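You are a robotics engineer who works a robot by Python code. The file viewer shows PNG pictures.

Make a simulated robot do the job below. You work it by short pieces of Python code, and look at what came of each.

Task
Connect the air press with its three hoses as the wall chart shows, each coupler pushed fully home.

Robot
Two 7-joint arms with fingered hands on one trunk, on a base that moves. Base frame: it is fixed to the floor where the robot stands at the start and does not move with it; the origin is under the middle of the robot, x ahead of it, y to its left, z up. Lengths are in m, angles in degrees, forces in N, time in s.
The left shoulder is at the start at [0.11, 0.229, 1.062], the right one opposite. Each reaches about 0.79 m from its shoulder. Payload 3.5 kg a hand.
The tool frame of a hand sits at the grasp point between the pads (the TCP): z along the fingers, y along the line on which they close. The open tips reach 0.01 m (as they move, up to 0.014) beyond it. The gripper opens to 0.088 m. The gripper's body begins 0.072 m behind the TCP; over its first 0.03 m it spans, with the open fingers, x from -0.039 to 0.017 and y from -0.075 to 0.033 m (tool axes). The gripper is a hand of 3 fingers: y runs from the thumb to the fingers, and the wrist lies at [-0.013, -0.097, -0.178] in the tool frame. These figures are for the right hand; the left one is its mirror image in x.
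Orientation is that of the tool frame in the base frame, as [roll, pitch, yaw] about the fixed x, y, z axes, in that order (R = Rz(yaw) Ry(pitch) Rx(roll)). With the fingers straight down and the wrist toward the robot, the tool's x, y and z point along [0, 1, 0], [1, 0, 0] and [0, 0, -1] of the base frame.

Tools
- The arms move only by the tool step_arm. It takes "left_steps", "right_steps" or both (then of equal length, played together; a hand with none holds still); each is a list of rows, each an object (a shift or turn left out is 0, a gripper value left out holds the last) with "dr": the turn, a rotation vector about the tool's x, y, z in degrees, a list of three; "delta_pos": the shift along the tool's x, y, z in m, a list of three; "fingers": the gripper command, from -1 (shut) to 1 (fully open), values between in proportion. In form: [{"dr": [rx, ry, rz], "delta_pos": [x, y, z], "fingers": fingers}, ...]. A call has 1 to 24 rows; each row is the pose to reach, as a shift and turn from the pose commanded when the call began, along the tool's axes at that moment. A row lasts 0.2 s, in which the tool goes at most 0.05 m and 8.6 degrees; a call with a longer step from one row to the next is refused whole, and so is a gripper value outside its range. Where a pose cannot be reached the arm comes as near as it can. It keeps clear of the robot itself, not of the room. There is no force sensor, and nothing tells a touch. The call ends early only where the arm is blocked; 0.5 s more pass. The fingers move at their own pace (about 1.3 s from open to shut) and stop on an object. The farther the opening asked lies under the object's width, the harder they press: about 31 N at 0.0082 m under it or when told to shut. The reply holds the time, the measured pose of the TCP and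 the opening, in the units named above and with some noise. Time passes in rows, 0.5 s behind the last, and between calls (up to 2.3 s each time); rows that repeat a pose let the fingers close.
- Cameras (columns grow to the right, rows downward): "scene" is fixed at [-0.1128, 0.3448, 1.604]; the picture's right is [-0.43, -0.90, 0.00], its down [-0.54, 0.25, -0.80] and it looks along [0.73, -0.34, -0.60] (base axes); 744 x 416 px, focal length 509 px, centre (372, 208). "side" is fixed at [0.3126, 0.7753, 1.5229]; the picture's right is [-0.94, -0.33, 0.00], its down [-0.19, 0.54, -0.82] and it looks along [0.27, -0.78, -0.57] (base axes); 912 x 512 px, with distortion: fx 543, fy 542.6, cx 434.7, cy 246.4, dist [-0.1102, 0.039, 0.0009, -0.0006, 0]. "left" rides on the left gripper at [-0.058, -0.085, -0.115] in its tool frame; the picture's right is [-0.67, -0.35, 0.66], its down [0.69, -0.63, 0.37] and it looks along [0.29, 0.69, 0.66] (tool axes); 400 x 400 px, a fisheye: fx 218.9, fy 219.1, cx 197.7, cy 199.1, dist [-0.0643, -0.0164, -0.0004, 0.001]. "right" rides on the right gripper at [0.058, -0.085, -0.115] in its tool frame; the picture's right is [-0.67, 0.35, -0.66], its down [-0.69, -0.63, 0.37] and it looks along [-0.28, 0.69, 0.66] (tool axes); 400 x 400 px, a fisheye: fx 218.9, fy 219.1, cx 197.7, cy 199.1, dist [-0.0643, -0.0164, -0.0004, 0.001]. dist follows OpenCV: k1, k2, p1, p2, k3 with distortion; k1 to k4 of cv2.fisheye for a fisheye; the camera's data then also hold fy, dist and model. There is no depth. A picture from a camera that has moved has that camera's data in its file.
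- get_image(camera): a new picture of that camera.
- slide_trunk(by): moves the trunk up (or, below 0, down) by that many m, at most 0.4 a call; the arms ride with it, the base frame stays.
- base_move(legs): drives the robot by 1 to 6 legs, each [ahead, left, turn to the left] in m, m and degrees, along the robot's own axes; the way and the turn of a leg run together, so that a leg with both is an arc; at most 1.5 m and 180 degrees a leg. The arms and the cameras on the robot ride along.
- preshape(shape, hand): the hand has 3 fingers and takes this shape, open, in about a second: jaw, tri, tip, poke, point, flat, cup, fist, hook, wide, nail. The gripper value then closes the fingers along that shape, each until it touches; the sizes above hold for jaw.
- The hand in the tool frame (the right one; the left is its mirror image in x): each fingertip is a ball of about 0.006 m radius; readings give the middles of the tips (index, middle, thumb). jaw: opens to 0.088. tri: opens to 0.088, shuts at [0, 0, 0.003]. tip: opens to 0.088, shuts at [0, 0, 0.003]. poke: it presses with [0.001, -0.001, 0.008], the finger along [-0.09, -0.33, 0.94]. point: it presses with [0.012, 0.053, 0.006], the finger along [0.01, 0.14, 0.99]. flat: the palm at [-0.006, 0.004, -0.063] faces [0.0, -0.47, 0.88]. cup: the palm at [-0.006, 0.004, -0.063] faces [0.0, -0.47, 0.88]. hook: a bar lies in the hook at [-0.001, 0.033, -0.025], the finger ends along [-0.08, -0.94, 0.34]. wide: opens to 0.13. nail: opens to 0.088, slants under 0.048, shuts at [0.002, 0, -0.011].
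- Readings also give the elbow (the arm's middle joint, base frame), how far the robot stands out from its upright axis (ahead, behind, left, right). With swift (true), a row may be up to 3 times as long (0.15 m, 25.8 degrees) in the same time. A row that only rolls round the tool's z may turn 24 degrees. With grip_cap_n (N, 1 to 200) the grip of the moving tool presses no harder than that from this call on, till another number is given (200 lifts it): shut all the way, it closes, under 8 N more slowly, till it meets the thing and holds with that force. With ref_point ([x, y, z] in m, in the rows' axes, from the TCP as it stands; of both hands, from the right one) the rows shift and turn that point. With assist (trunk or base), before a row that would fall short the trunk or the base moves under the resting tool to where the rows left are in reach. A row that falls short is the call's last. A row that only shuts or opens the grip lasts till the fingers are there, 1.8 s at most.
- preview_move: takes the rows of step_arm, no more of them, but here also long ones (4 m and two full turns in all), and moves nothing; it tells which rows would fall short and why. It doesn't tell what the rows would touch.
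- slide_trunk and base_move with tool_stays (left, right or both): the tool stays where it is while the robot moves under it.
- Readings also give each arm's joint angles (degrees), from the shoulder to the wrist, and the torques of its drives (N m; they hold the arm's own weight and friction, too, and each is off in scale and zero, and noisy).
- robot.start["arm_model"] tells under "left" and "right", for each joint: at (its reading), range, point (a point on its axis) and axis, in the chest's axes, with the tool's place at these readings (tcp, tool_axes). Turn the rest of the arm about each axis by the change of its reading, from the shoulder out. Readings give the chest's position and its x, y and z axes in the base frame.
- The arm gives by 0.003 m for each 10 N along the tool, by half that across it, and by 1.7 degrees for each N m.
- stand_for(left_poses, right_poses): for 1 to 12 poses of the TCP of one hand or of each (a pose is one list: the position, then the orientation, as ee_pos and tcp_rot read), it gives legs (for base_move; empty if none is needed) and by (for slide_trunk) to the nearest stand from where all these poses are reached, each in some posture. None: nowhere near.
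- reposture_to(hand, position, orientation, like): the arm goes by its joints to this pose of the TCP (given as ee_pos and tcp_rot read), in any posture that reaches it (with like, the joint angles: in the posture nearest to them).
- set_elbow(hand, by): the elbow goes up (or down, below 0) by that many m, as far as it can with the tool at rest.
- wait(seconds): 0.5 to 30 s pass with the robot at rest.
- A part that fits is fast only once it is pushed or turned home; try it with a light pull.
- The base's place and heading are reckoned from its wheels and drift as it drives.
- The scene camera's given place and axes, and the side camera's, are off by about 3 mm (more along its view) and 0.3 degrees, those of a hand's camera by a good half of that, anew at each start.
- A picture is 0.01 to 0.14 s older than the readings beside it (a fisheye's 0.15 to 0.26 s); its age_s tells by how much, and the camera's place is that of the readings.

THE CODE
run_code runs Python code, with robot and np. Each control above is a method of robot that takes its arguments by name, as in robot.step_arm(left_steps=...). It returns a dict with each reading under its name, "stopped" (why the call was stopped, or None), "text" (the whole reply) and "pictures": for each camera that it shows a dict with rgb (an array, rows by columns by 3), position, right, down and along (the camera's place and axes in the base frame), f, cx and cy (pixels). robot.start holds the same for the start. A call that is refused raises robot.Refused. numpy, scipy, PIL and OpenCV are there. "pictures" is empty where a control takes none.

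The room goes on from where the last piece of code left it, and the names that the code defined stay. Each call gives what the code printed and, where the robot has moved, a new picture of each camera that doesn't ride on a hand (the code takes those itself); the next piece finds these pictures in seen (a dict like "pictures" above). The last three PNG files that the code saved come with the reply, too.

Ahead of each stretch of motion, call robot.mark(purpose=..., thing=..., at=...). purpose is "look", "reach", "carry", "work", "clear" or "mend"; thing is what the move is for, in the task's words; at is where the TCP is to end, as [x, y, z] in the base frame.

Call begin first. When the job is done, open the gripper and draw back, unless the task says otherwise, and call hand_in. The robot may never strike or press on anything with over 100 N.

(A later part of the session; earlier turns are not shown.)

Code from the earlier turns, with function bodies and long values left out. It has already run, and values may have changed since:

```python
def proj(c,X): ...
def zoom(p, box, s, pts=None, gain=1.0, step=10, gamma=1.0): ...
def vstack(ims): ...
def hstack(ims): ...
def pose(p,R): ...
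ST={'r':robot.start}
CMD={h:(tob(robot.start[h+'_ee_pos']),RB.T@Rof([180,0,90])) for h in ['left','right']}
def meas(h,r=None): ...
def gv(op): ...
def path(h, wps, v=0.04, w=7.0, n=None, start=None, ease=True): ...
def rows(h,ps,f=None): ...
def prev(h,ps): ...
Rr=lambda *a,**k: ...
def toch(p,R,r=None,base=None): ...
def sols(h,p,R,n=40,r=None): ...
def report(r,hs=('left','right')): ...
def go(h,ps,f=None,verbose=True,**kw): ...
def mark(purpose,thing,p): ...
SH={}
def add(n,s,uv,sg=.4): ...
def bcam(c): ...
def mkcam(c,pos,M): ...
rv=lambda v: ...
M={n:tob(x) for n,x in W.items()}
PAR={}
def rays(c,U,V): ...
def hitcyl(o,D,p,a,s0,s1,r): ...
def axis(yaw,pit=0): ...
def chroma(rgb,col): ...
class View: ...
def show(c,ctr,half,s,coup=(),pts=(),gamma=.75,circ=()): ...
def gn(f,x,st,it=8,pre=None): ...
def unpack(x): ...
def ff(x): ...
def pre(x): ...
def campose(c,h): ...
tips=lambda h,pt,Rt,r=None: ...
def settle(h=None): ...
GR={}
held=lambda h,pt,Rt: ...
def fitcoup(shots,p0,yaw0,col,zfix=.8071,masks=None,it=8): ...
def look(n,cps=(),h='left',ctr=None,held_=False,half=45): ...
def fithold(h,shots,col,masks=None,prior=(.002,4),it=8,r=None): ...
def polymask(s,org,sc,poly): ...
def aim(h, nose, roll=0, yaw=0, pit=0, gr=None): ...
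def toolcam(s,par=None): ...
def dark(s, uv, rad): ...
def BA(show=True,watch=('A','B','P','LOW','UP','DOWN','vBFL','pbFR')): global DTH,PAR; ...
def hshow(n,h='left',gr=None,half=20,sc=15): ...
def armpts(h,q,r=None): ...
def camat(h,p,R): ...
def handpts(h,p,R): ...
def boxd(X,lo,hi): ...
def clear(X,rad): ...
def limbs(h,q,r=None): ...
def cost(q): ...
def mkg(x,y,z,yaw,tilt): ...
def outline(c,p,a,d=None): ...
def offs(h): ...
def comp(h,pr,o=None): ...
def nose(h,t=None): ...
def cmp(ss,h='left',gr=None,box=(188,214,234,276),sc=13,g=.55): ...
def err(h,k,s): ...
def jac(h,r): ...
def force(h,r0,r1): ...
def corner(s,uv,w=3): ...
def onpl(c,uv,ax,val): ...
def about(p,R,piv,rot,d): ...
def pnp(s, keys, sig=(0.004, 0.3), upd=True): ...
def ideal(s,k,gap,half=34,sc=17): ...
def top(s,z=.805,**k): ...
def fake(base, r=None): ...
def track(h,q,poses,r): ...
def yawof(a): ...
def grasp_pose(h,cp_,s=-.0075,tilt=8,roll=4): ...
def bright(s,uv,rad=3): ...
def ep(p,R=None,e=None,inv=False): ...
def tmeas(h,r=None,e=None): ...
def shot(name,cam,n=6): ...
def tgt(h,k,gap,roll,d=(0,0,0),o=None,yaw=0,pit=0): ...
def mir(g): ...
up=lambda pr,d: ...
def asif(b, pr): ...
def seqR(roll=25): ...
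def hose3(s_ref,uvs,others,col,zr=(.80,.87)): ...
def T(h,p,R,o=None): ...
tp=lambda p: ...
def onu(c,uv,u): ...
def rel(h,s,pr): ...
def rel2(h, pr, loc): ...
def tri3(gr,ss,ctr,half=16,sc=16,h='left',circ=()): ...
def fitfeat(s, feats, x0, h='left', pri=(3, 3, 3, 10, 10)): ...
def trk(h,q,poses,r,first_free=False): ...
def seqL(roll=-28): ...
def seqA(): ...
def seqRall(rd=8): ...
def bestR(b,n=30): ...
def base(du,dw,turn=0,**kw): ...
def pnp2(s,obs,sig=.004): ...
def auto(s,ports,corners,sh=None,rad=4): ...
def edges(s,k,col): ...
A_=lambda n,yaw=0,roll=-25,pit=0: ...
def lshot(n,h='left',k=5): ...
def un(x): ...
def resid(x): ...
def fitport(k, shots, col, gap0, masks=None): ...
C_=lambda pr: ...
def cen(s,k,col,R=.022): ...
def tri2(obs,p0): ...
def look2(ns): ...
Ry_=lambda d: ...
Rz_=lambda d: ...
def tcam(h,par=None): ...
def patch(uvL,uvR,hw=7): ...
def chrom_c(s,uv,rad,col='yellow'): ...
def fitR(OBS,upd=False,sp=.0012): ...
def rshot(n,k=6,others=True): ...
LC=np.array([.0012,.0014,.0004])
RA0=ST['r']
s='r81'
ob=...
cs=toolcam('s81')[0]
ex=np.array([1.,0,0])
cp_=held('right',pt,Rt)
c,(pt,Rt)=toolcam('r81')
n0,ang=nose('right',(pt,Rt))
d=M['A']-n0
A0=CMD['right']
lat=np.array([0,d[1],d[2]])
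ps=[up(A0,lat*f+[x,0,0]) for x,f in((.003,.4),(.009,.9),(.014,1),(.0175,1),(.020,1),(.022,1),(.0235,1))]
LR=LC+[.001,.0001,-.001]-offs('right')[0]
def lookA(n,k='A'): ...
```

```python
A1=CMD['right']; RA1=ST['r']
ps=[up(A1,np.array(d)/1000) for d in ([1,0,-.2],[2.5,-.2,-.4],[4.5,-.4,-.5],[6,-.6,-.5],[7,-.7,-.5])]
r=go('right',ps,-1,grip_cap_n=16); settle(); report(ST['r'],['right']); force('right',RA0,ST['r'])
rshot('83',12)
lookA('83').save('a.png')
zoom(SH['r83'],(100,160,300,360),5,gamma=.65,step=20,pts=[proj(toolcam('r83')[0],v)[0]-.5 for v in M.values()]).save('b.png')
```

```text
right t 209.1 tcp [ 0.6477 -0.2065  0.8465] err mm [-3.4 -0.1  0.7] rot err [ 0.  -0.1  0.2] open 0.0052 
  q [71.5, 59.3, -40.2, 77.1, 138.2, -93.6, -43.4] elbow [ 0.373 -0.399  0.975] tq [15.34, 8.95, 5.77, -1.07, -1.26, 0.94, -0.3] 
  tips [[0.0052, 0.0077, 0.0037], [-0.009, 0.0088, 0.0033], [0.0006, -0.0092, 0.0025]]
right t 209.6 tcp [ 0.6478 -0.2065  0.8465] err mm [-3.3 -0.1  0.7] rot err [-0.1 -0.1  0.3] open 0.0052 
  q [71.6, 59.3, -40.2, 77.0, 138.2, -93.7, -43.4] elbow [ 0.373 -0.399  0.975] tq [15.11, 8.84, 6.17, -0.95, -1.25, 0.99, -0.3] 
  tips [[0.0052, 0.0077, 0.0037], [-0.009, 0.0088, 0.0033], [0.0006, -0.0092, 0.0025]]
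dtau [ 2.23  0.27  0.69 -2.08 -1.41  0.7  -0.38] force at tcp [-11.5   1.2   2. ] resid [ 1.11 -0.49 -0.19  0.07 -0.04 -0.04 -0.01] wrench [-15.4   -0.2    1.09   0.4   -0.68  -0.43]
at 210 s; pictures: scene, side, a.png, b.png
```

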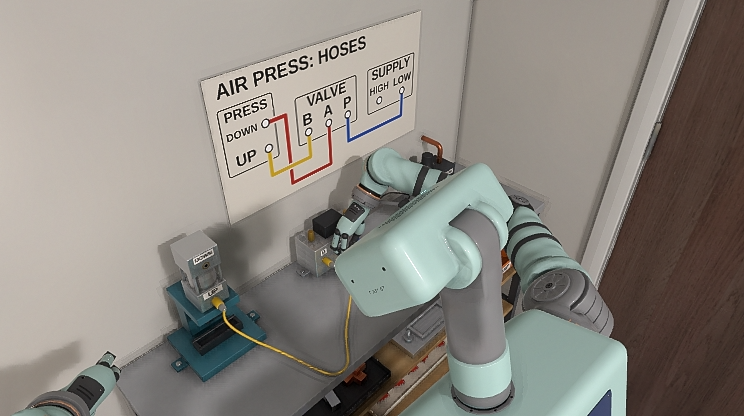

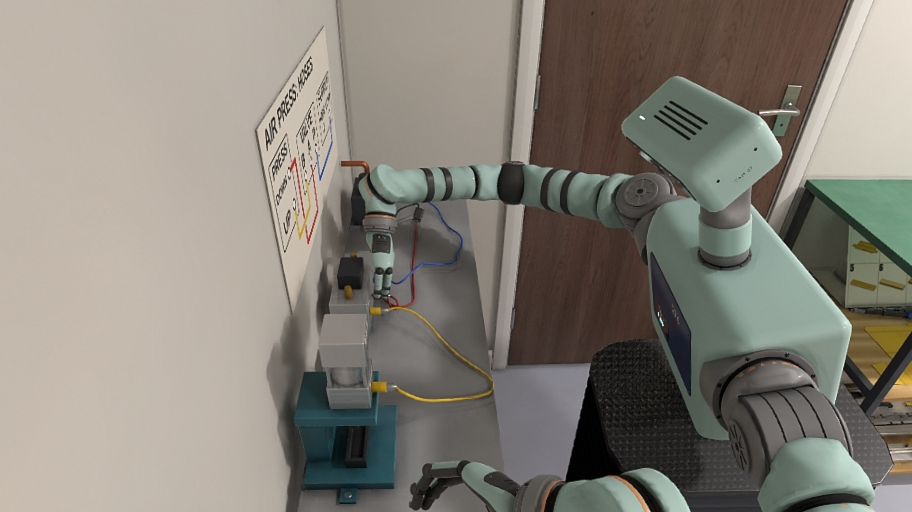

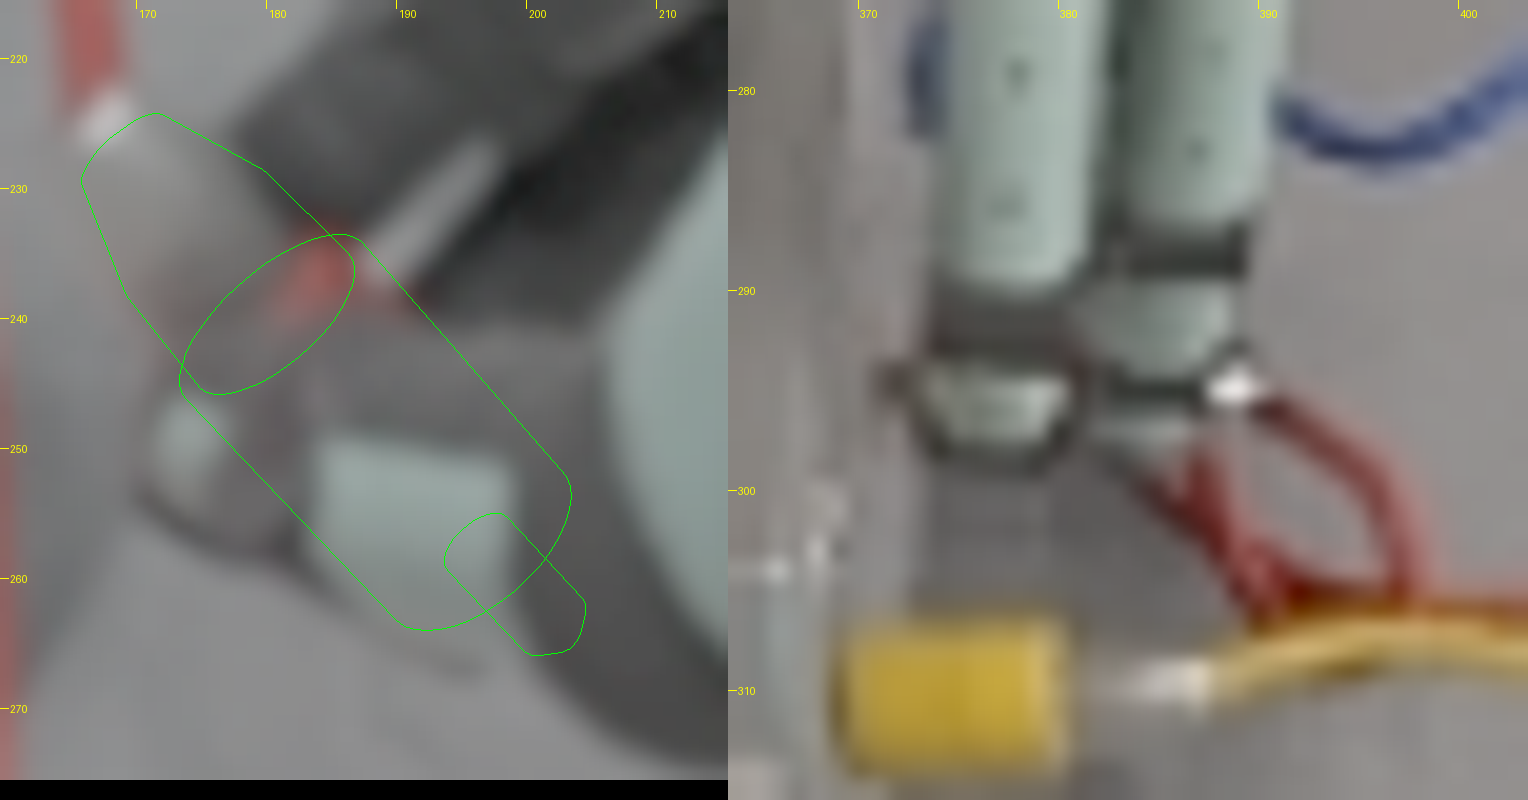

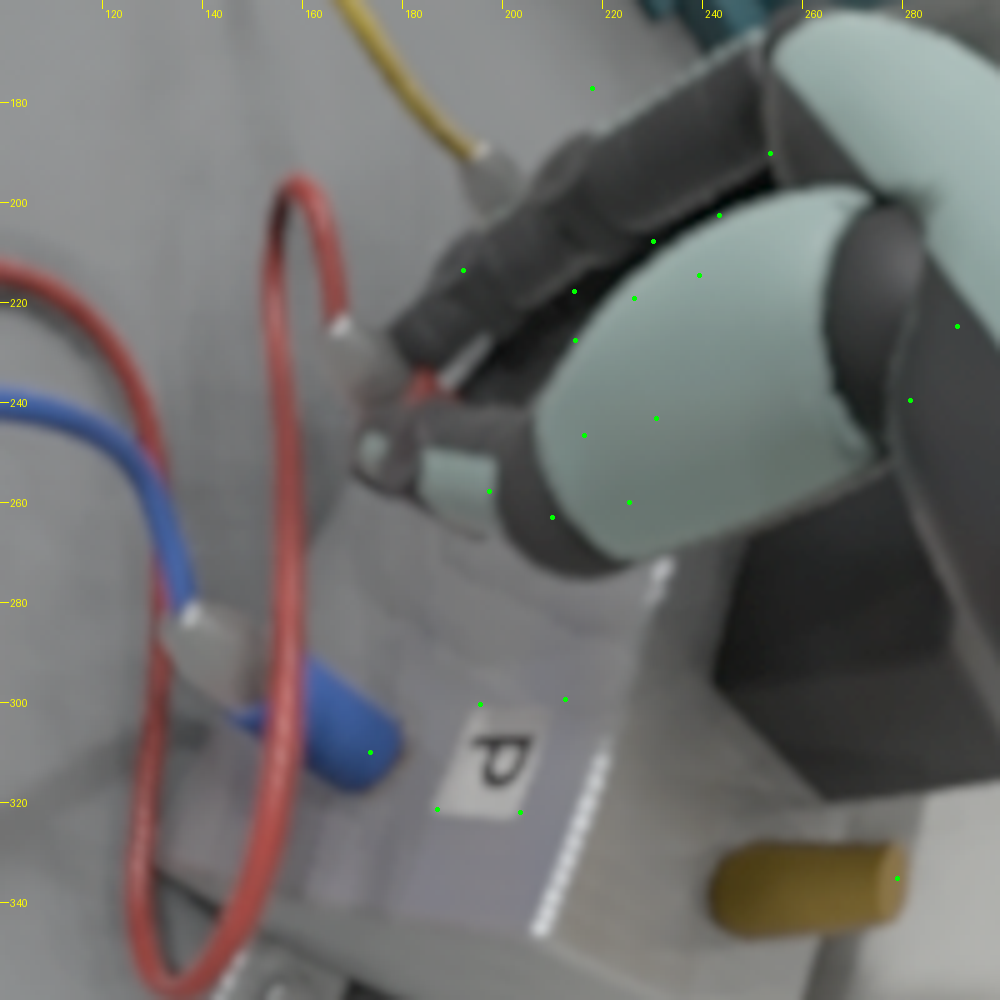

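```python
def relocP(s):
    ob=auto(s,[],['lP1','lP2'],sh=np.zeros(2)); pnp2(s,ob)
    return ob
for n,a,b in(('81',(170.3,227.3),(403.0,295.2)),('82',(169.3,225.8),(391.0,293.8)),('83',(167.5,224.8),(388.8,294.9))):
    if n!='81':
        c=toolcam('r'+n)[0]; o={k:corner('r'+n,proj(c,M[k])[0]) for k in('lP1','lP2')}; print({k:(proj(c,M[k])[0]-v).round(1) for k,v in o.items()})
    p,e=tri2([('r'+n,a),('s'+n,b)],M['A']-[.036,0,0]); print(n,((p-M['A'])*1000).round(1),e.round(1),'tcp',((toolcam('r'+n)[1][0]-M['A'])*1000).round(1))
# same for the seated neighbours
for k,a,b in(('P',(168.8,307.7),(387.6,279.0)),):
    p,e=tri2([('r81',a),('s81',b)],M[k]-[.032,0,0]); print(k,((p-M[k])*1000).round(1),e.round(1))
print(bright('r83',np.array([168,225.3]),3)-.5,bright('r82',np.array([169.8,226.3]),3)-.5,bright('r81',np.array([170.8,227.8]),3)-.5,bright('r81',np.array([170,308.]),3)-.5)
pt,Rt=toolcam('r83')[1]; print((tips('right',pt,Rt)-M['A'])*1000)
```

```text
81 [-61.9   0.4  -1.1] [-0.1 -0.1 -0.5 -0.2] tcp [-47.1   0.1   3.6]
{'lP1': array([ 1., -0.]), 'lP2': array([0.8, 0.9])}
82 [-39.7  -0.4   1.5] [0.  0.  0.2 0.1] tcp [-23.6  -0.4   5.6]
{'lP1': array([ 1.3, -1.1]), 'lP2': array([1. , 0.1])}
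83 [-36.1   0.4  -0.9] [0.2 0.2 0.6 0.2] tcp [-19.7  -0.9   5.5]
P [-32.7  -0.2  -1.4] [0.3 0.3 1.1 0.8]
[167.9146 224.9445] [169.7173 225.9532] [170.428  227.1925] [170.2288 307.9932]
[[-24.6726   6.8346   1.7056]
 [-10.6841   8.3542   3.947 ]
 [-19.5796  -9.9534   2.3649]]
at 210 s; pictures: none, as the robot has not moved
```

```python
A2=CMD['right']
ps=[up(A2,np.array(d)/1000) for d in ([1.2,-.1,.1],[3,-.3,.2],[4.8,-.5,.3],[6,-.6,.3])]
r=go('right',ps,-1,grip_cap_n=20); settle(); report(ST['r'],['right']); force('right',RA0,ST['r'])
rshot('84',12)
lookA('84').save('a.png')
def tailA(n,k='A',a=None,b=None,b0=(388.5,295)):
    a=bright('r'+n,np.array(a if a is not None else [168,225.3]),3)-.5; b=bright('s'+n,np.array(b if b is not None else b0)+.5,2)-.5
    p,e=tri2([('r'+n,a),('s'+n,b)],M[k]-[.036,0,0]); print(n,a.round(1),b.round(1),'tail',((p-M[k])*1000).round(1),e.round(1),'tcp',((toolcam('r'+n)[1][0]-M[k])*1000).round(1))
    pt,Rt=toolcam('r'+n)[1]; print(((tips('right',pt,Rt,SH['r'+n]['r'])-M[k])*1000).round(1))
tailA('83'); tailA('84',b=(387.5,295))
zoom(SH['r84'],(100,160,300,360),5,gamma=.65,step=20,pts=[proj(toolcam('r84')[0],v)[0]-.5 for v in M.values()]).save('b.png')
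```

```text
right t 210.7 tcp [ 0.6548 -0.2067  0.852 ] err mm [-2.3  0.3  5.9] rot err [ 0.  -0.4  0.3] open 0.0044 
  q [72.8, 58.4, -40.3, 74.8, 138.4, -94.6, -43.8] elbow [ 0.375 -0.401  0.982] tq [9.59, 6.01, 1.52, -0.92, -1.45, -0.13, -0.14] 
  tips [[0.0046, 0.0051, 0.0027], [-0.0089, 0.0059, 0.0029], [0.0, -0.0034, -0.0006]]
right t 211.2 tcp [ 0.6549 -0.2068  0.852 ] err mm [-2.2  0.2  5.9] rot err [ 0.  -0.5  0.3] open 0.0044 
  q [72.8, 58.4, -40.3, 74.8, 138.4, -94.6, -43.8] elbow [ 0.375 -0.401  0.982] tq [9.22, 6.85, 1.57, -0.62, -1.43, 0.03, -0.11] 
  tips [[0.0046, 0.0051, 0.0027], [-0.0089, 0.0059, 0.0029], [0.0, -0.0034, -0.0006]]
dtau [-3.66 -1.72 -3.91 -1.75 -1.59 -0.26 -0.19] force at tcp [-6.4 -0.8 12.1] resid [ 0.89  0.03 -0.48 -0.11 -0.02  0.02  0.05] wrench [-9.33 -1.54 11.72  0.2  -0.53 -0.26]
83 [167.9 224.9] [388.8 294.9] tail [-35.9   0.4  -0.7] [0.1 0.1 0.4 0.2] tcp [-19.7  -0.9   5.5]
[[-24.7   6.8   1.7]
 [-10.7   8.4   3.9]
 [-19.6 -10.    2.4]]
84 [167.2 220.5] [388.3 295.5] tail [-31.    4.1   2.8] [-0.5 -0.5 -1.7 -0.6] tcp [-12.6  -1.2  11. ]
[[-17.    3.9   8.1]
 [ -3.7   5.1   9.7]
 [-12.6  -4.7  11.4]]
at 211 s; pictures: scene, side, a.png, b.png
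```

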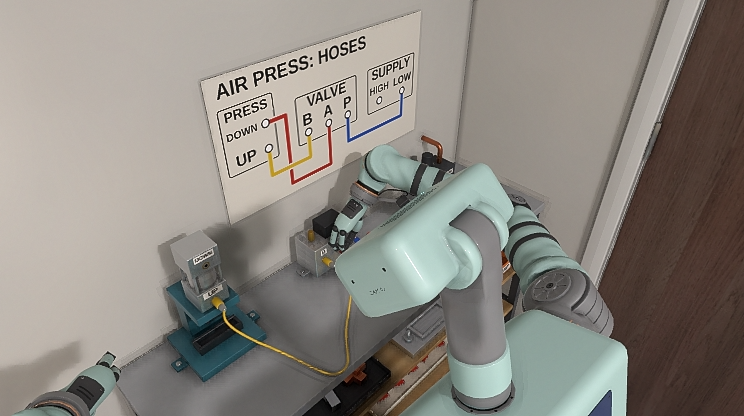

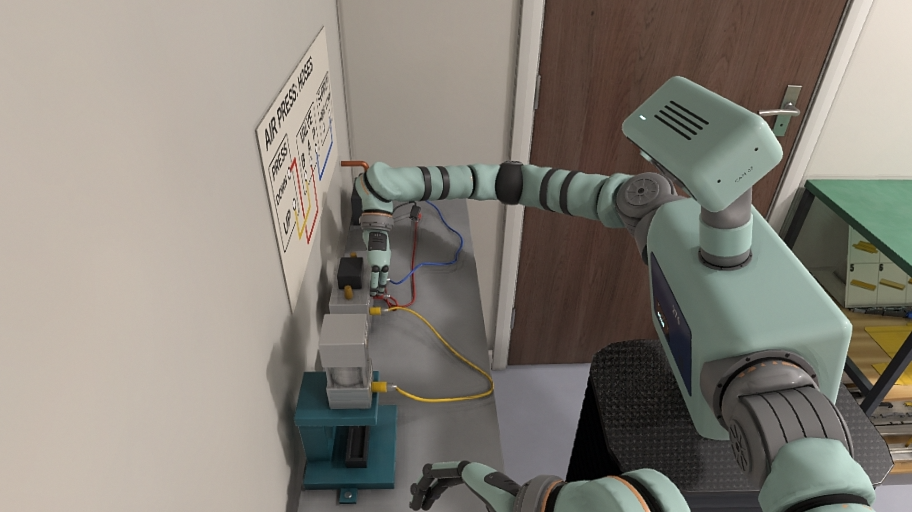

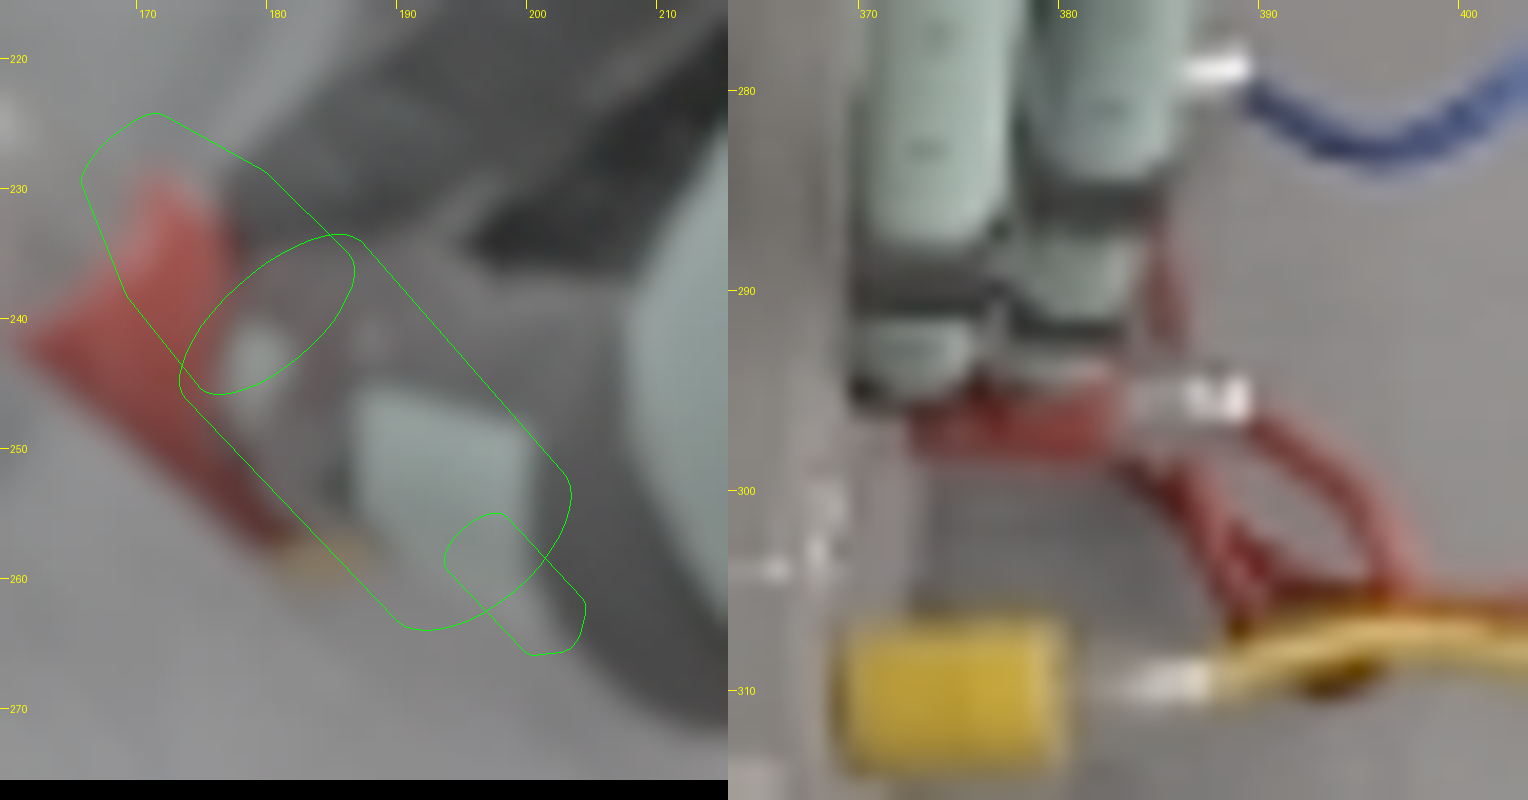

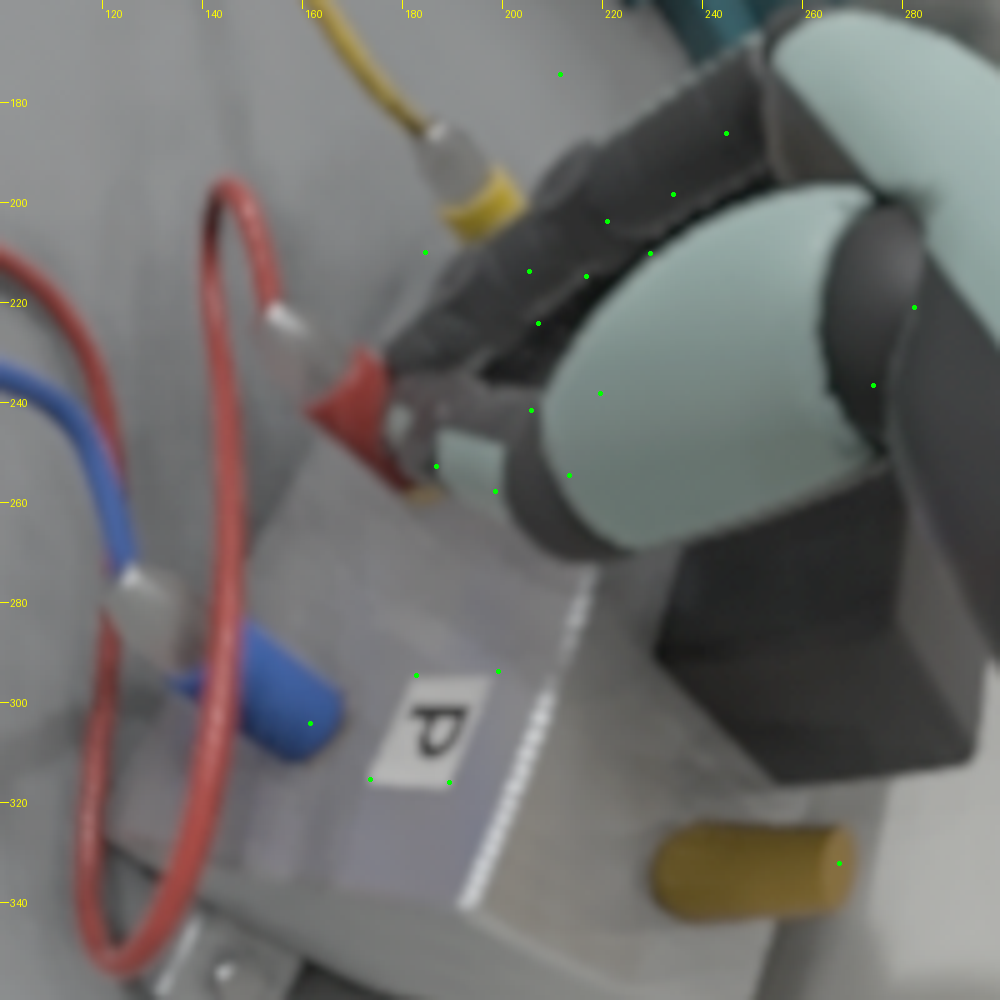

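```python
LC=np.array([.0022,.0015,-.0006])
GQ=mir(mkg(9,-1.3,3.6,-8,6))
tg=aim('right',M['A']+[.0065,0,0],4,gr=GQ); tg=(tg[0]-LC,tg[1]); print((tg[0]-CMD['right'][0])*1000)
mark('mend','red coupler at valve port A (grip anew)',tg[0])
r=go('right',[CMD['right']],gv(.021),verbose=False)
r=go('right',path('right',[tg],v=.004,w=3),gv(.021)); settle(); report(ST['r'],['right']); RA2=ST['r']
LR=LC-offs('right')[0]
rshot('85',12)
GR['right']=GQ
lookA('85').save('a.png')
tailA('85',a=(170,226),b=(388.3,295))
zoom(SH['r85'],(100,160,300,360),5,gamma=.65,step=20,pts=[proj(toolcam('r85')[0],v)[0]-.5 for v in M.values()]).save('b.png')
```

```text
[-11.7908   1.5426  -2.7806]
right t 214.0 tcp [ 0.6454 -0.2055  0.8446] err mm [ 0.1 -0.1  1.3] rot err [-0.1  0.  -0.1] open 0.0217 
  q [73.0, 58.1, -41.1, 74.7, 141.6, -99.3, -45.9] elbow [ 0.378 -0.396  0.979] tq [14.67, 7.39, 4.6, 0.99, 0.23, 0.21, 0.08] 
  tips [[0.0054, 0.0167, 0.0036], [-0.0084, 0.0163, 0.0038], [-0.0003, -0.0167, 0.0022]]
right t 214.5 tcp [ 0.6455 -0.2056  0.8445] err mm [ 0.2 -0.1  1.2] rot err [-0.1  0.  -0.1] open 0.0217 
  q [73.0, 58.0, -41.1, 74.6, 141.6, -99.4, -45.9] elbow [ 0.378 -0.396  0.979] tq [13.97, 7.67, 4.99, 1.36, 0.16, 0.24, 0.09] 
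  tips [[0.0054, 0.0167, 0.0036], [-0.0084, 0.0163, 0.0038], [-0.0003, -0.0167, 0.0022]]
85 [173.3 227.8] [390.2 294.7] tail [-35.9  -0.9  -0.2] [-0.2 -0.2 -0.9 -0.3] tcp [-22.4  -0.2   2.6]
[[-29.7  15.9  -0.7]
 [-16.   17.3   0.7]
 [-19.6 -16.5  -0.4]]
at 214 s; pictures: scene, side, a.png, b.png
```

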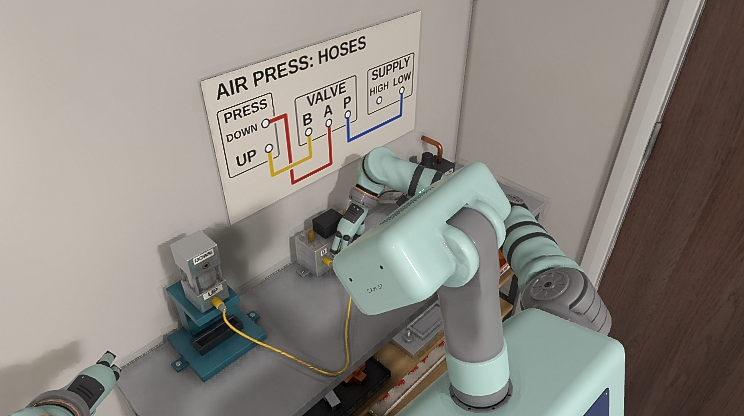

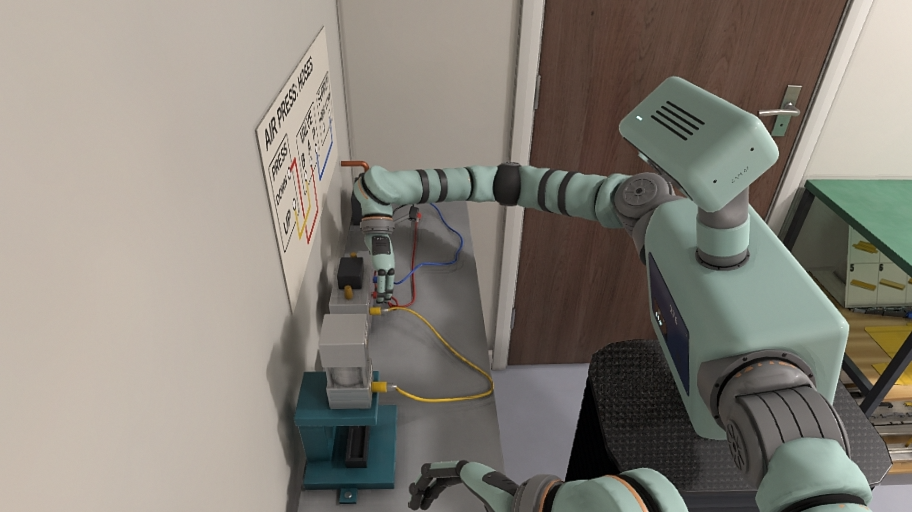

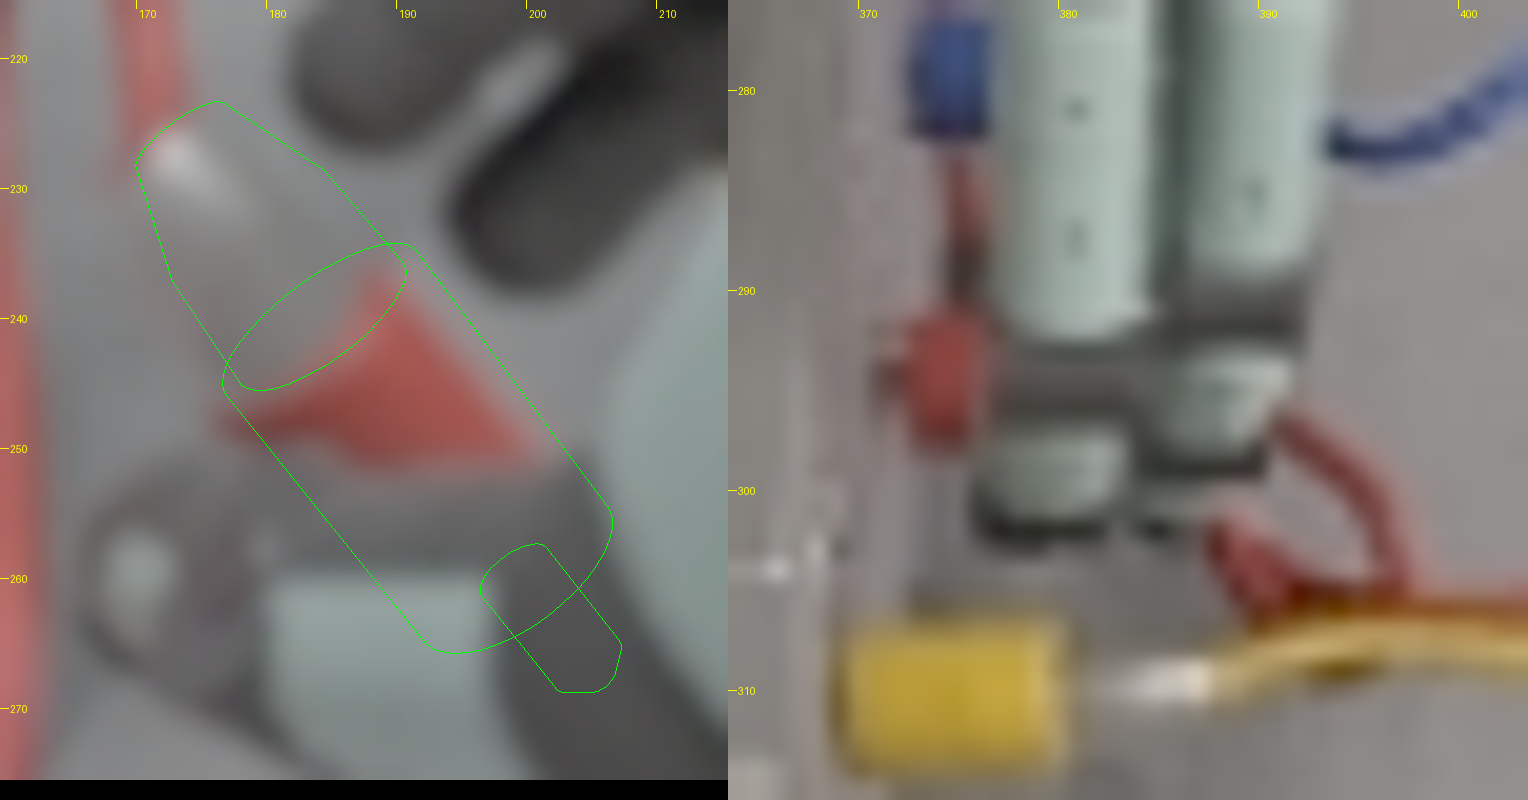

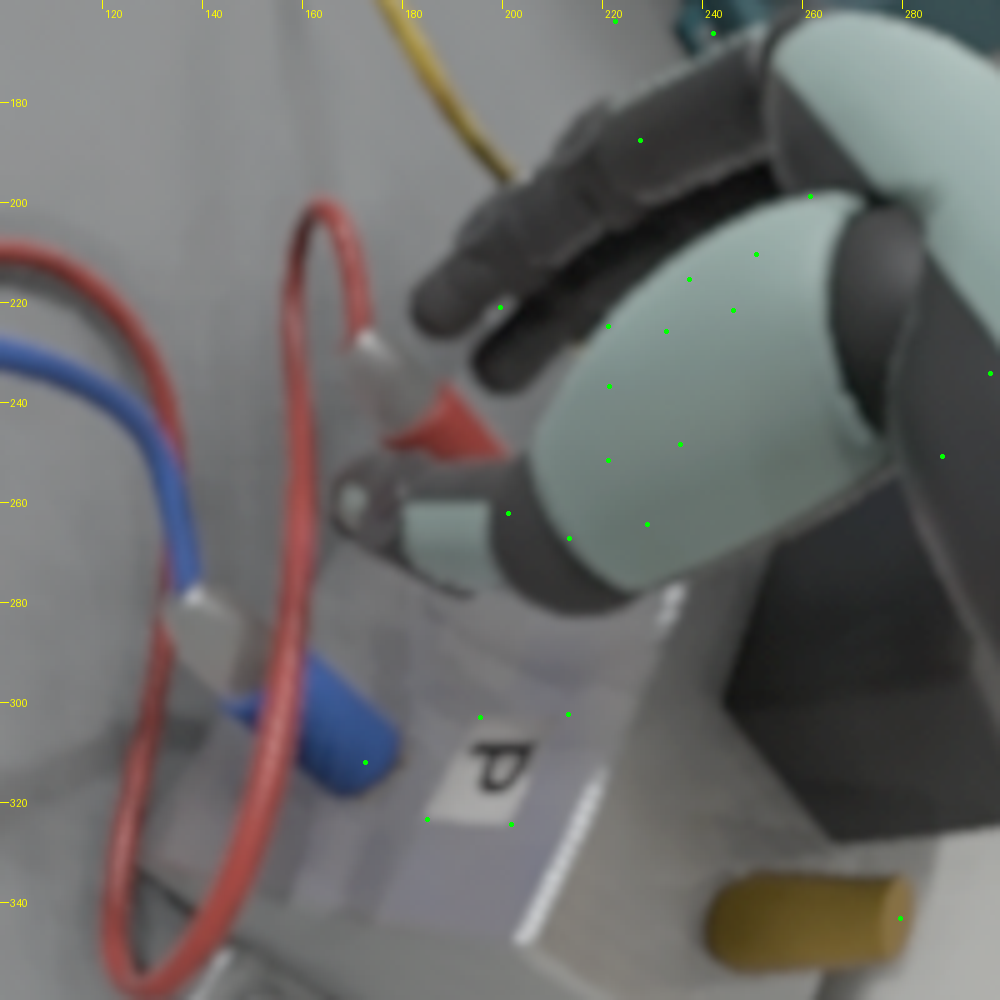

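```python
A3=up(CMD['right'],[0,-.0002,-.0013])
mark('work','red coupler into valve port A',A3[0]+[.01,0,0])
r=go('right',[A3,A3],[gv(.021),-1],grip_cap_n=20); force('right',RA2,r); rshot('86',8)
ps=[up(A3,np.array(d)/1000) for d in ([1.5,0,0],[4,-.2,0],[6.5,-.4,0],[8.5,-.6,0],[9.5,-.7,0])]
r=go('right',ps,-1); force('right',RA2,ST['r'])
rshot('87',12)
vstack([lookA('86'),lookA('87')]).save('a.png')
tailA('86',a=(172,226),b=(389,295)); tailA('87',a=(172,226),b=(388,295))
```

```text
right t 216.0 tcp [ 0.6457 -0.2063  0.843 ] err mm [ 0.3 -0.6  1. ] rot err [-0.  -0.1 -0.1] open 0.0074 
  q [73.0, 58.0, -41.1, 74.5, 141.5, -99.3, -46.0] elbow [ 0.379 -0.397  0.978] tq [13.05, 7.71, 4.48, 1.89, 0.32, 0.08, 0.15] 
  tips [[0.0074, 0.0077, 0.0026], [-0.0073, 0.0088, 0.0033], [0.0006, -0.0116, 0.0018]]
dtau [-0.92  0.04 -0.51  0.53  0.16 -0.16  0.06] force at tcp [ 2.1 -0.5  0.7] resid [-0.25  0.44  0.01  0.16 -0.03  0.01 -0.01] wrench [ 5.1  -0.16  0.83 -0.06  0.55  0.34]
right t 217.2 tcp [ 0.6507 -0.2062  0.8427] err mm [-4.1  0.2  0.7] rot err [-0.1  0.   0. ] open 0.0068 
  q [74.2, 56.5, -41.5, 71.3, 141.9, -100.7, -46.7] elbow [ 0.38  -0.392  0.985] tq [16.52, 8.72, 6.15, -0.52, -0.95, 0.91, -0.3] 
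  tips [[0.0074, 0.0077, 0.0026], [-0.0091, 0.0088, 0.0028], [0.0022, -0.0112, 0.001]]
dtau [ 2.55  1.05  1.16 -1.88 -1.11  0.67 -0.39] force at tcp [-10.8   1.8   0.1] resid [ 0.71 -0.25 -0.22 -0.03  0.04 -0.04 -0.04] wrench [-13.77   1.32  -0.32   0.12  -0.54  -0.4 ]
86 [173.1 226.8] [390.3 292.6] tail [-37.5  -4.3   1.7] [-0.  -0.  -0.2 -0.1] tcp [-22.3  -0.9   1.1]
[[-30.3   6.   -1.9]
 [-15.9   9.   -0.8]
 [-21.1 -12.3  -1.3]]
87 [171.1 224.2] [387.4 292.6] tail [-34.4  -4.    1.1] [0.3 0.3 1.1 0.3] tcp [-17.2  -0.7   0.8]
[[-25.3   6.1  -2.1]
 [ -9.2   9.4  -0.4]
 [-17.7 -12.   -1. ]]
at 217 s; pictures: scene, side, a.png
```

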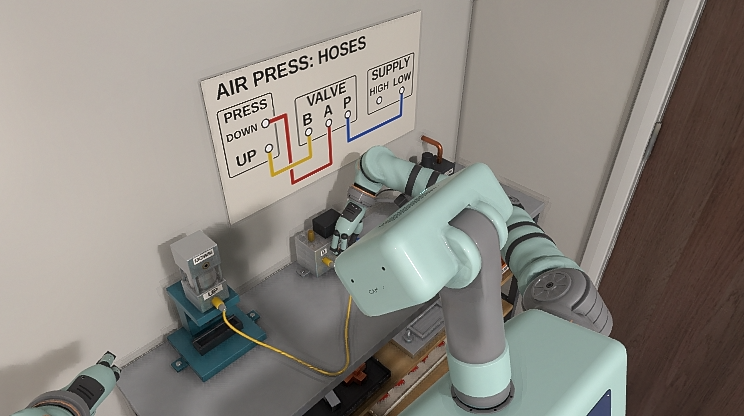

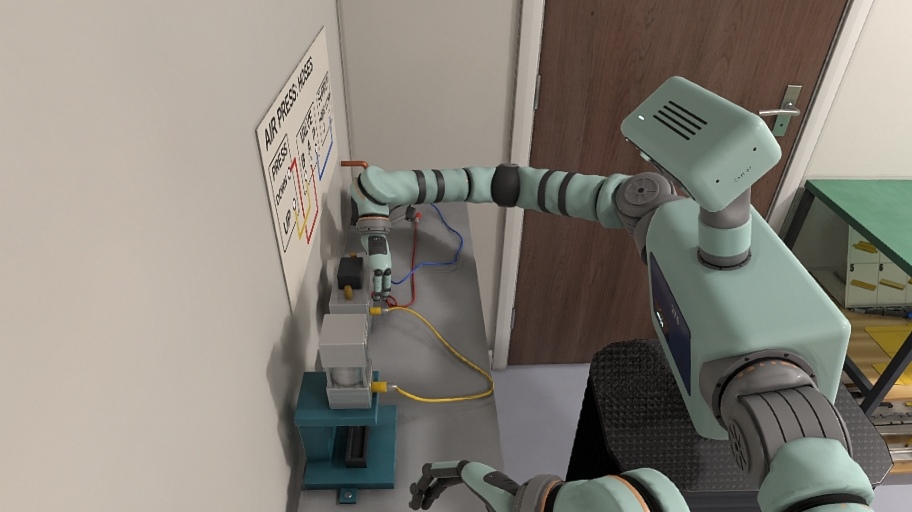

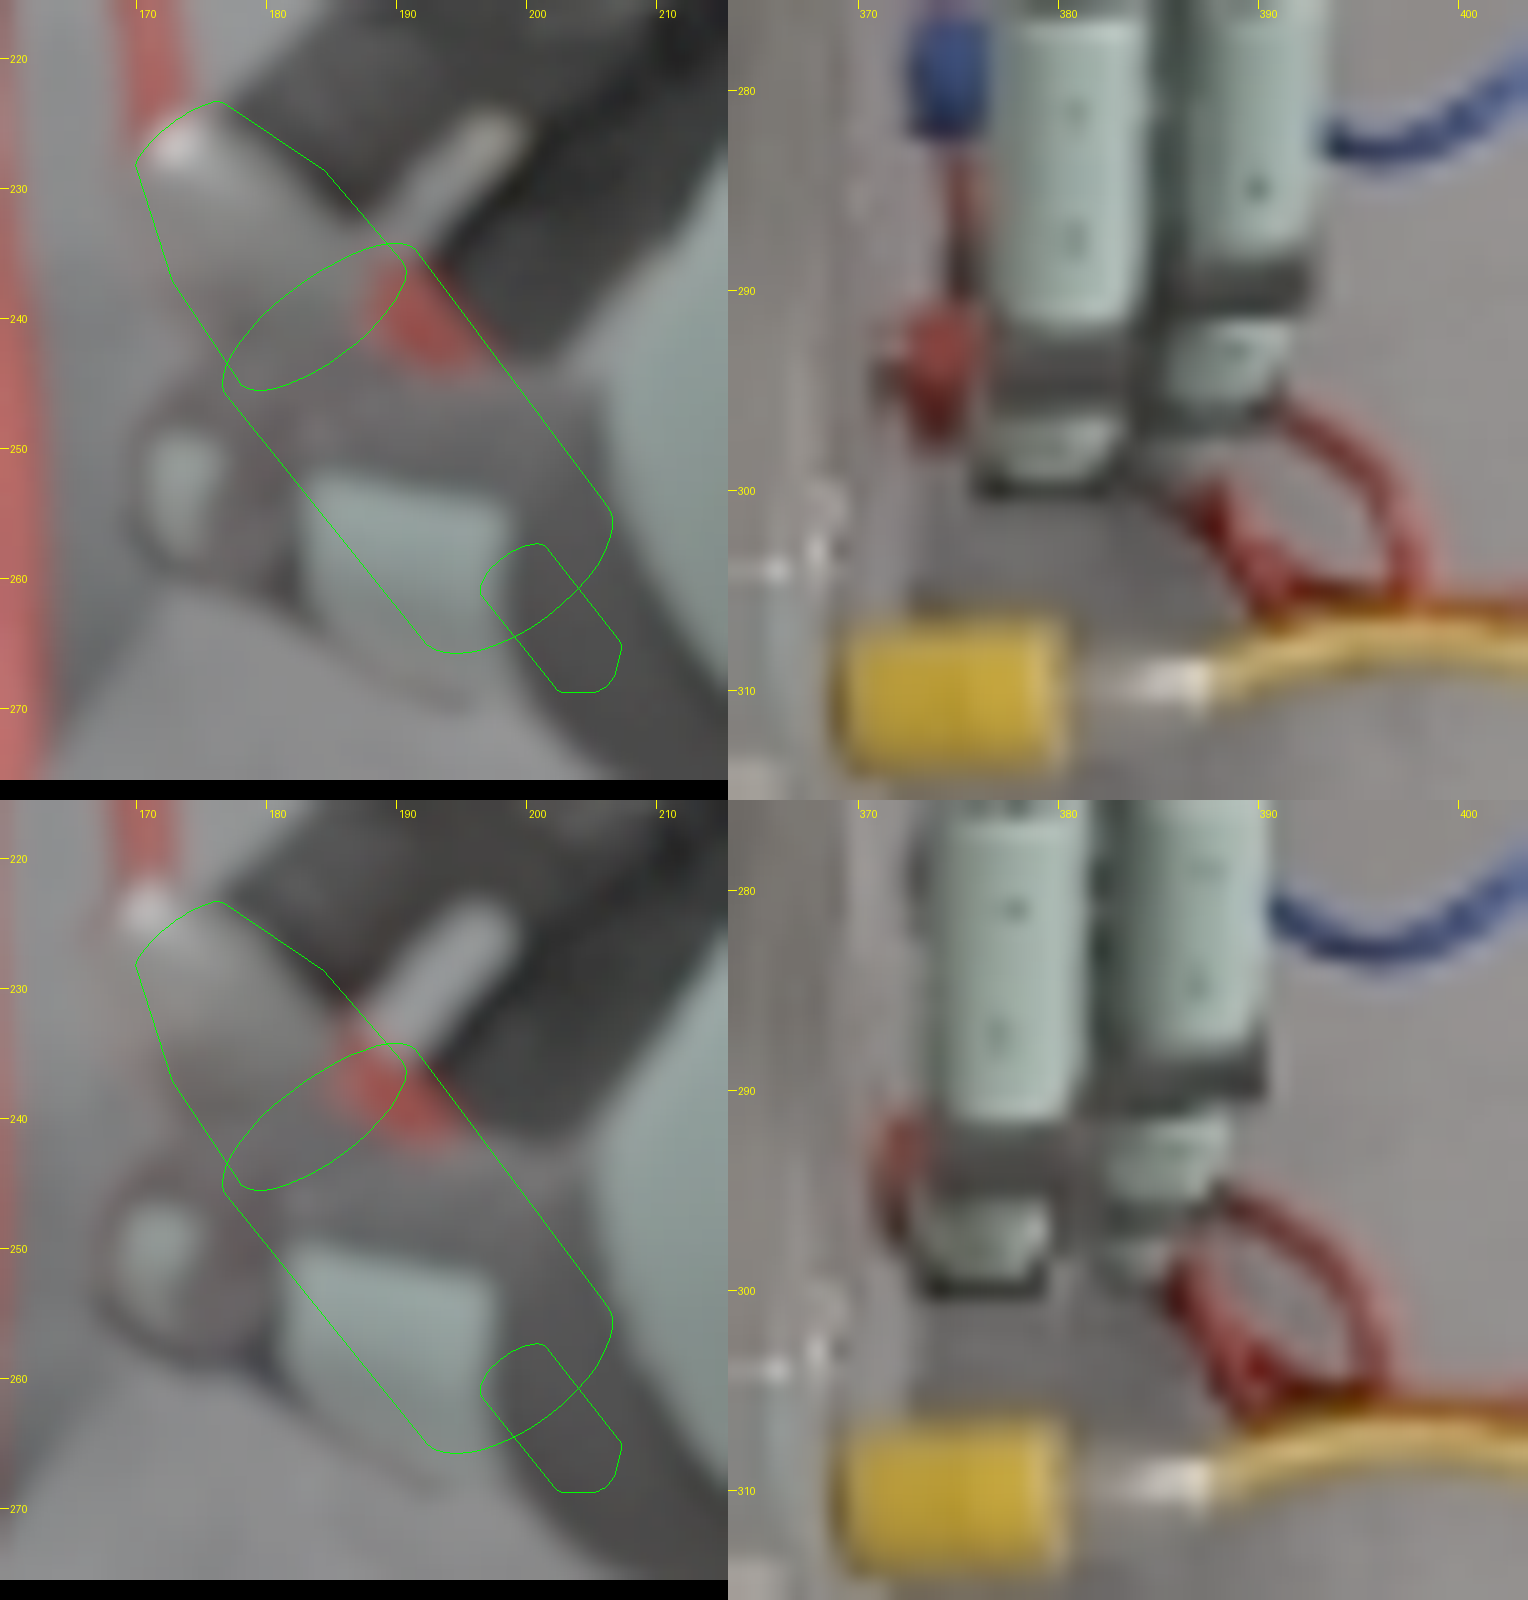

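```python
A4=CMD['right']
ps=[up(A4,np.array(d)/1000) for d in ([1.5,0,0],[3.5,-.1,0],[5,-.2,0])]
r=go('right',ps,-1); force('right',RA2,ST['r'])
rshot('88',12)
vstack([lookA('87'),lookA('88')]).save('a.png')
print(edges('s85','A','red'),edges('s87','A','red'),edges('s88','A','red'))
pt,Rt=toolcam('r88')[1]; print(((tips('right',pt,Rt)-M['A'])*1000).round(1))
```

```text
right t 218.2 tcp [ 0.6543 -0.205   0.8438] err mm [-5.5  1.6  1.8] rot err [-0.1  0.   0.4] open 0.0077 
  q [75.0, 55.6, -41.8, 69.2, 142.2, -101.6, -47.3] elbow [ 0.389 -0.386  0.98 ] tq [17.04, 9.63, 6.31, -2.19, -1.89, 1.33, -0.5] 
  tips [[0.0005, 0.0098, 0.0022], [-0.0091, 0.0088, 0.0028], [0.0068, -0.0088, 0.0021]]
dtau [ 3.07  1.96  1.32 -3.55 -2.05  1.09 -0.59] force at tcp [-18.4   3.4   1.8] resid [ 0.75 -0.19 -0.45 -0.29  0.06 -0.    0.02] wrench [-23.1    3.13   1.6    0.03  -0.87  -0.53]
[ 1.4 11.5] [-8.   8.1] [-8.  29.9]
[[-15.3  10.2   0.2]
 [ -5.7  10.6   0.6]
 [-18.8  -9.   -1.4]]
at 218 s; pictures: scene, side, a.png
```

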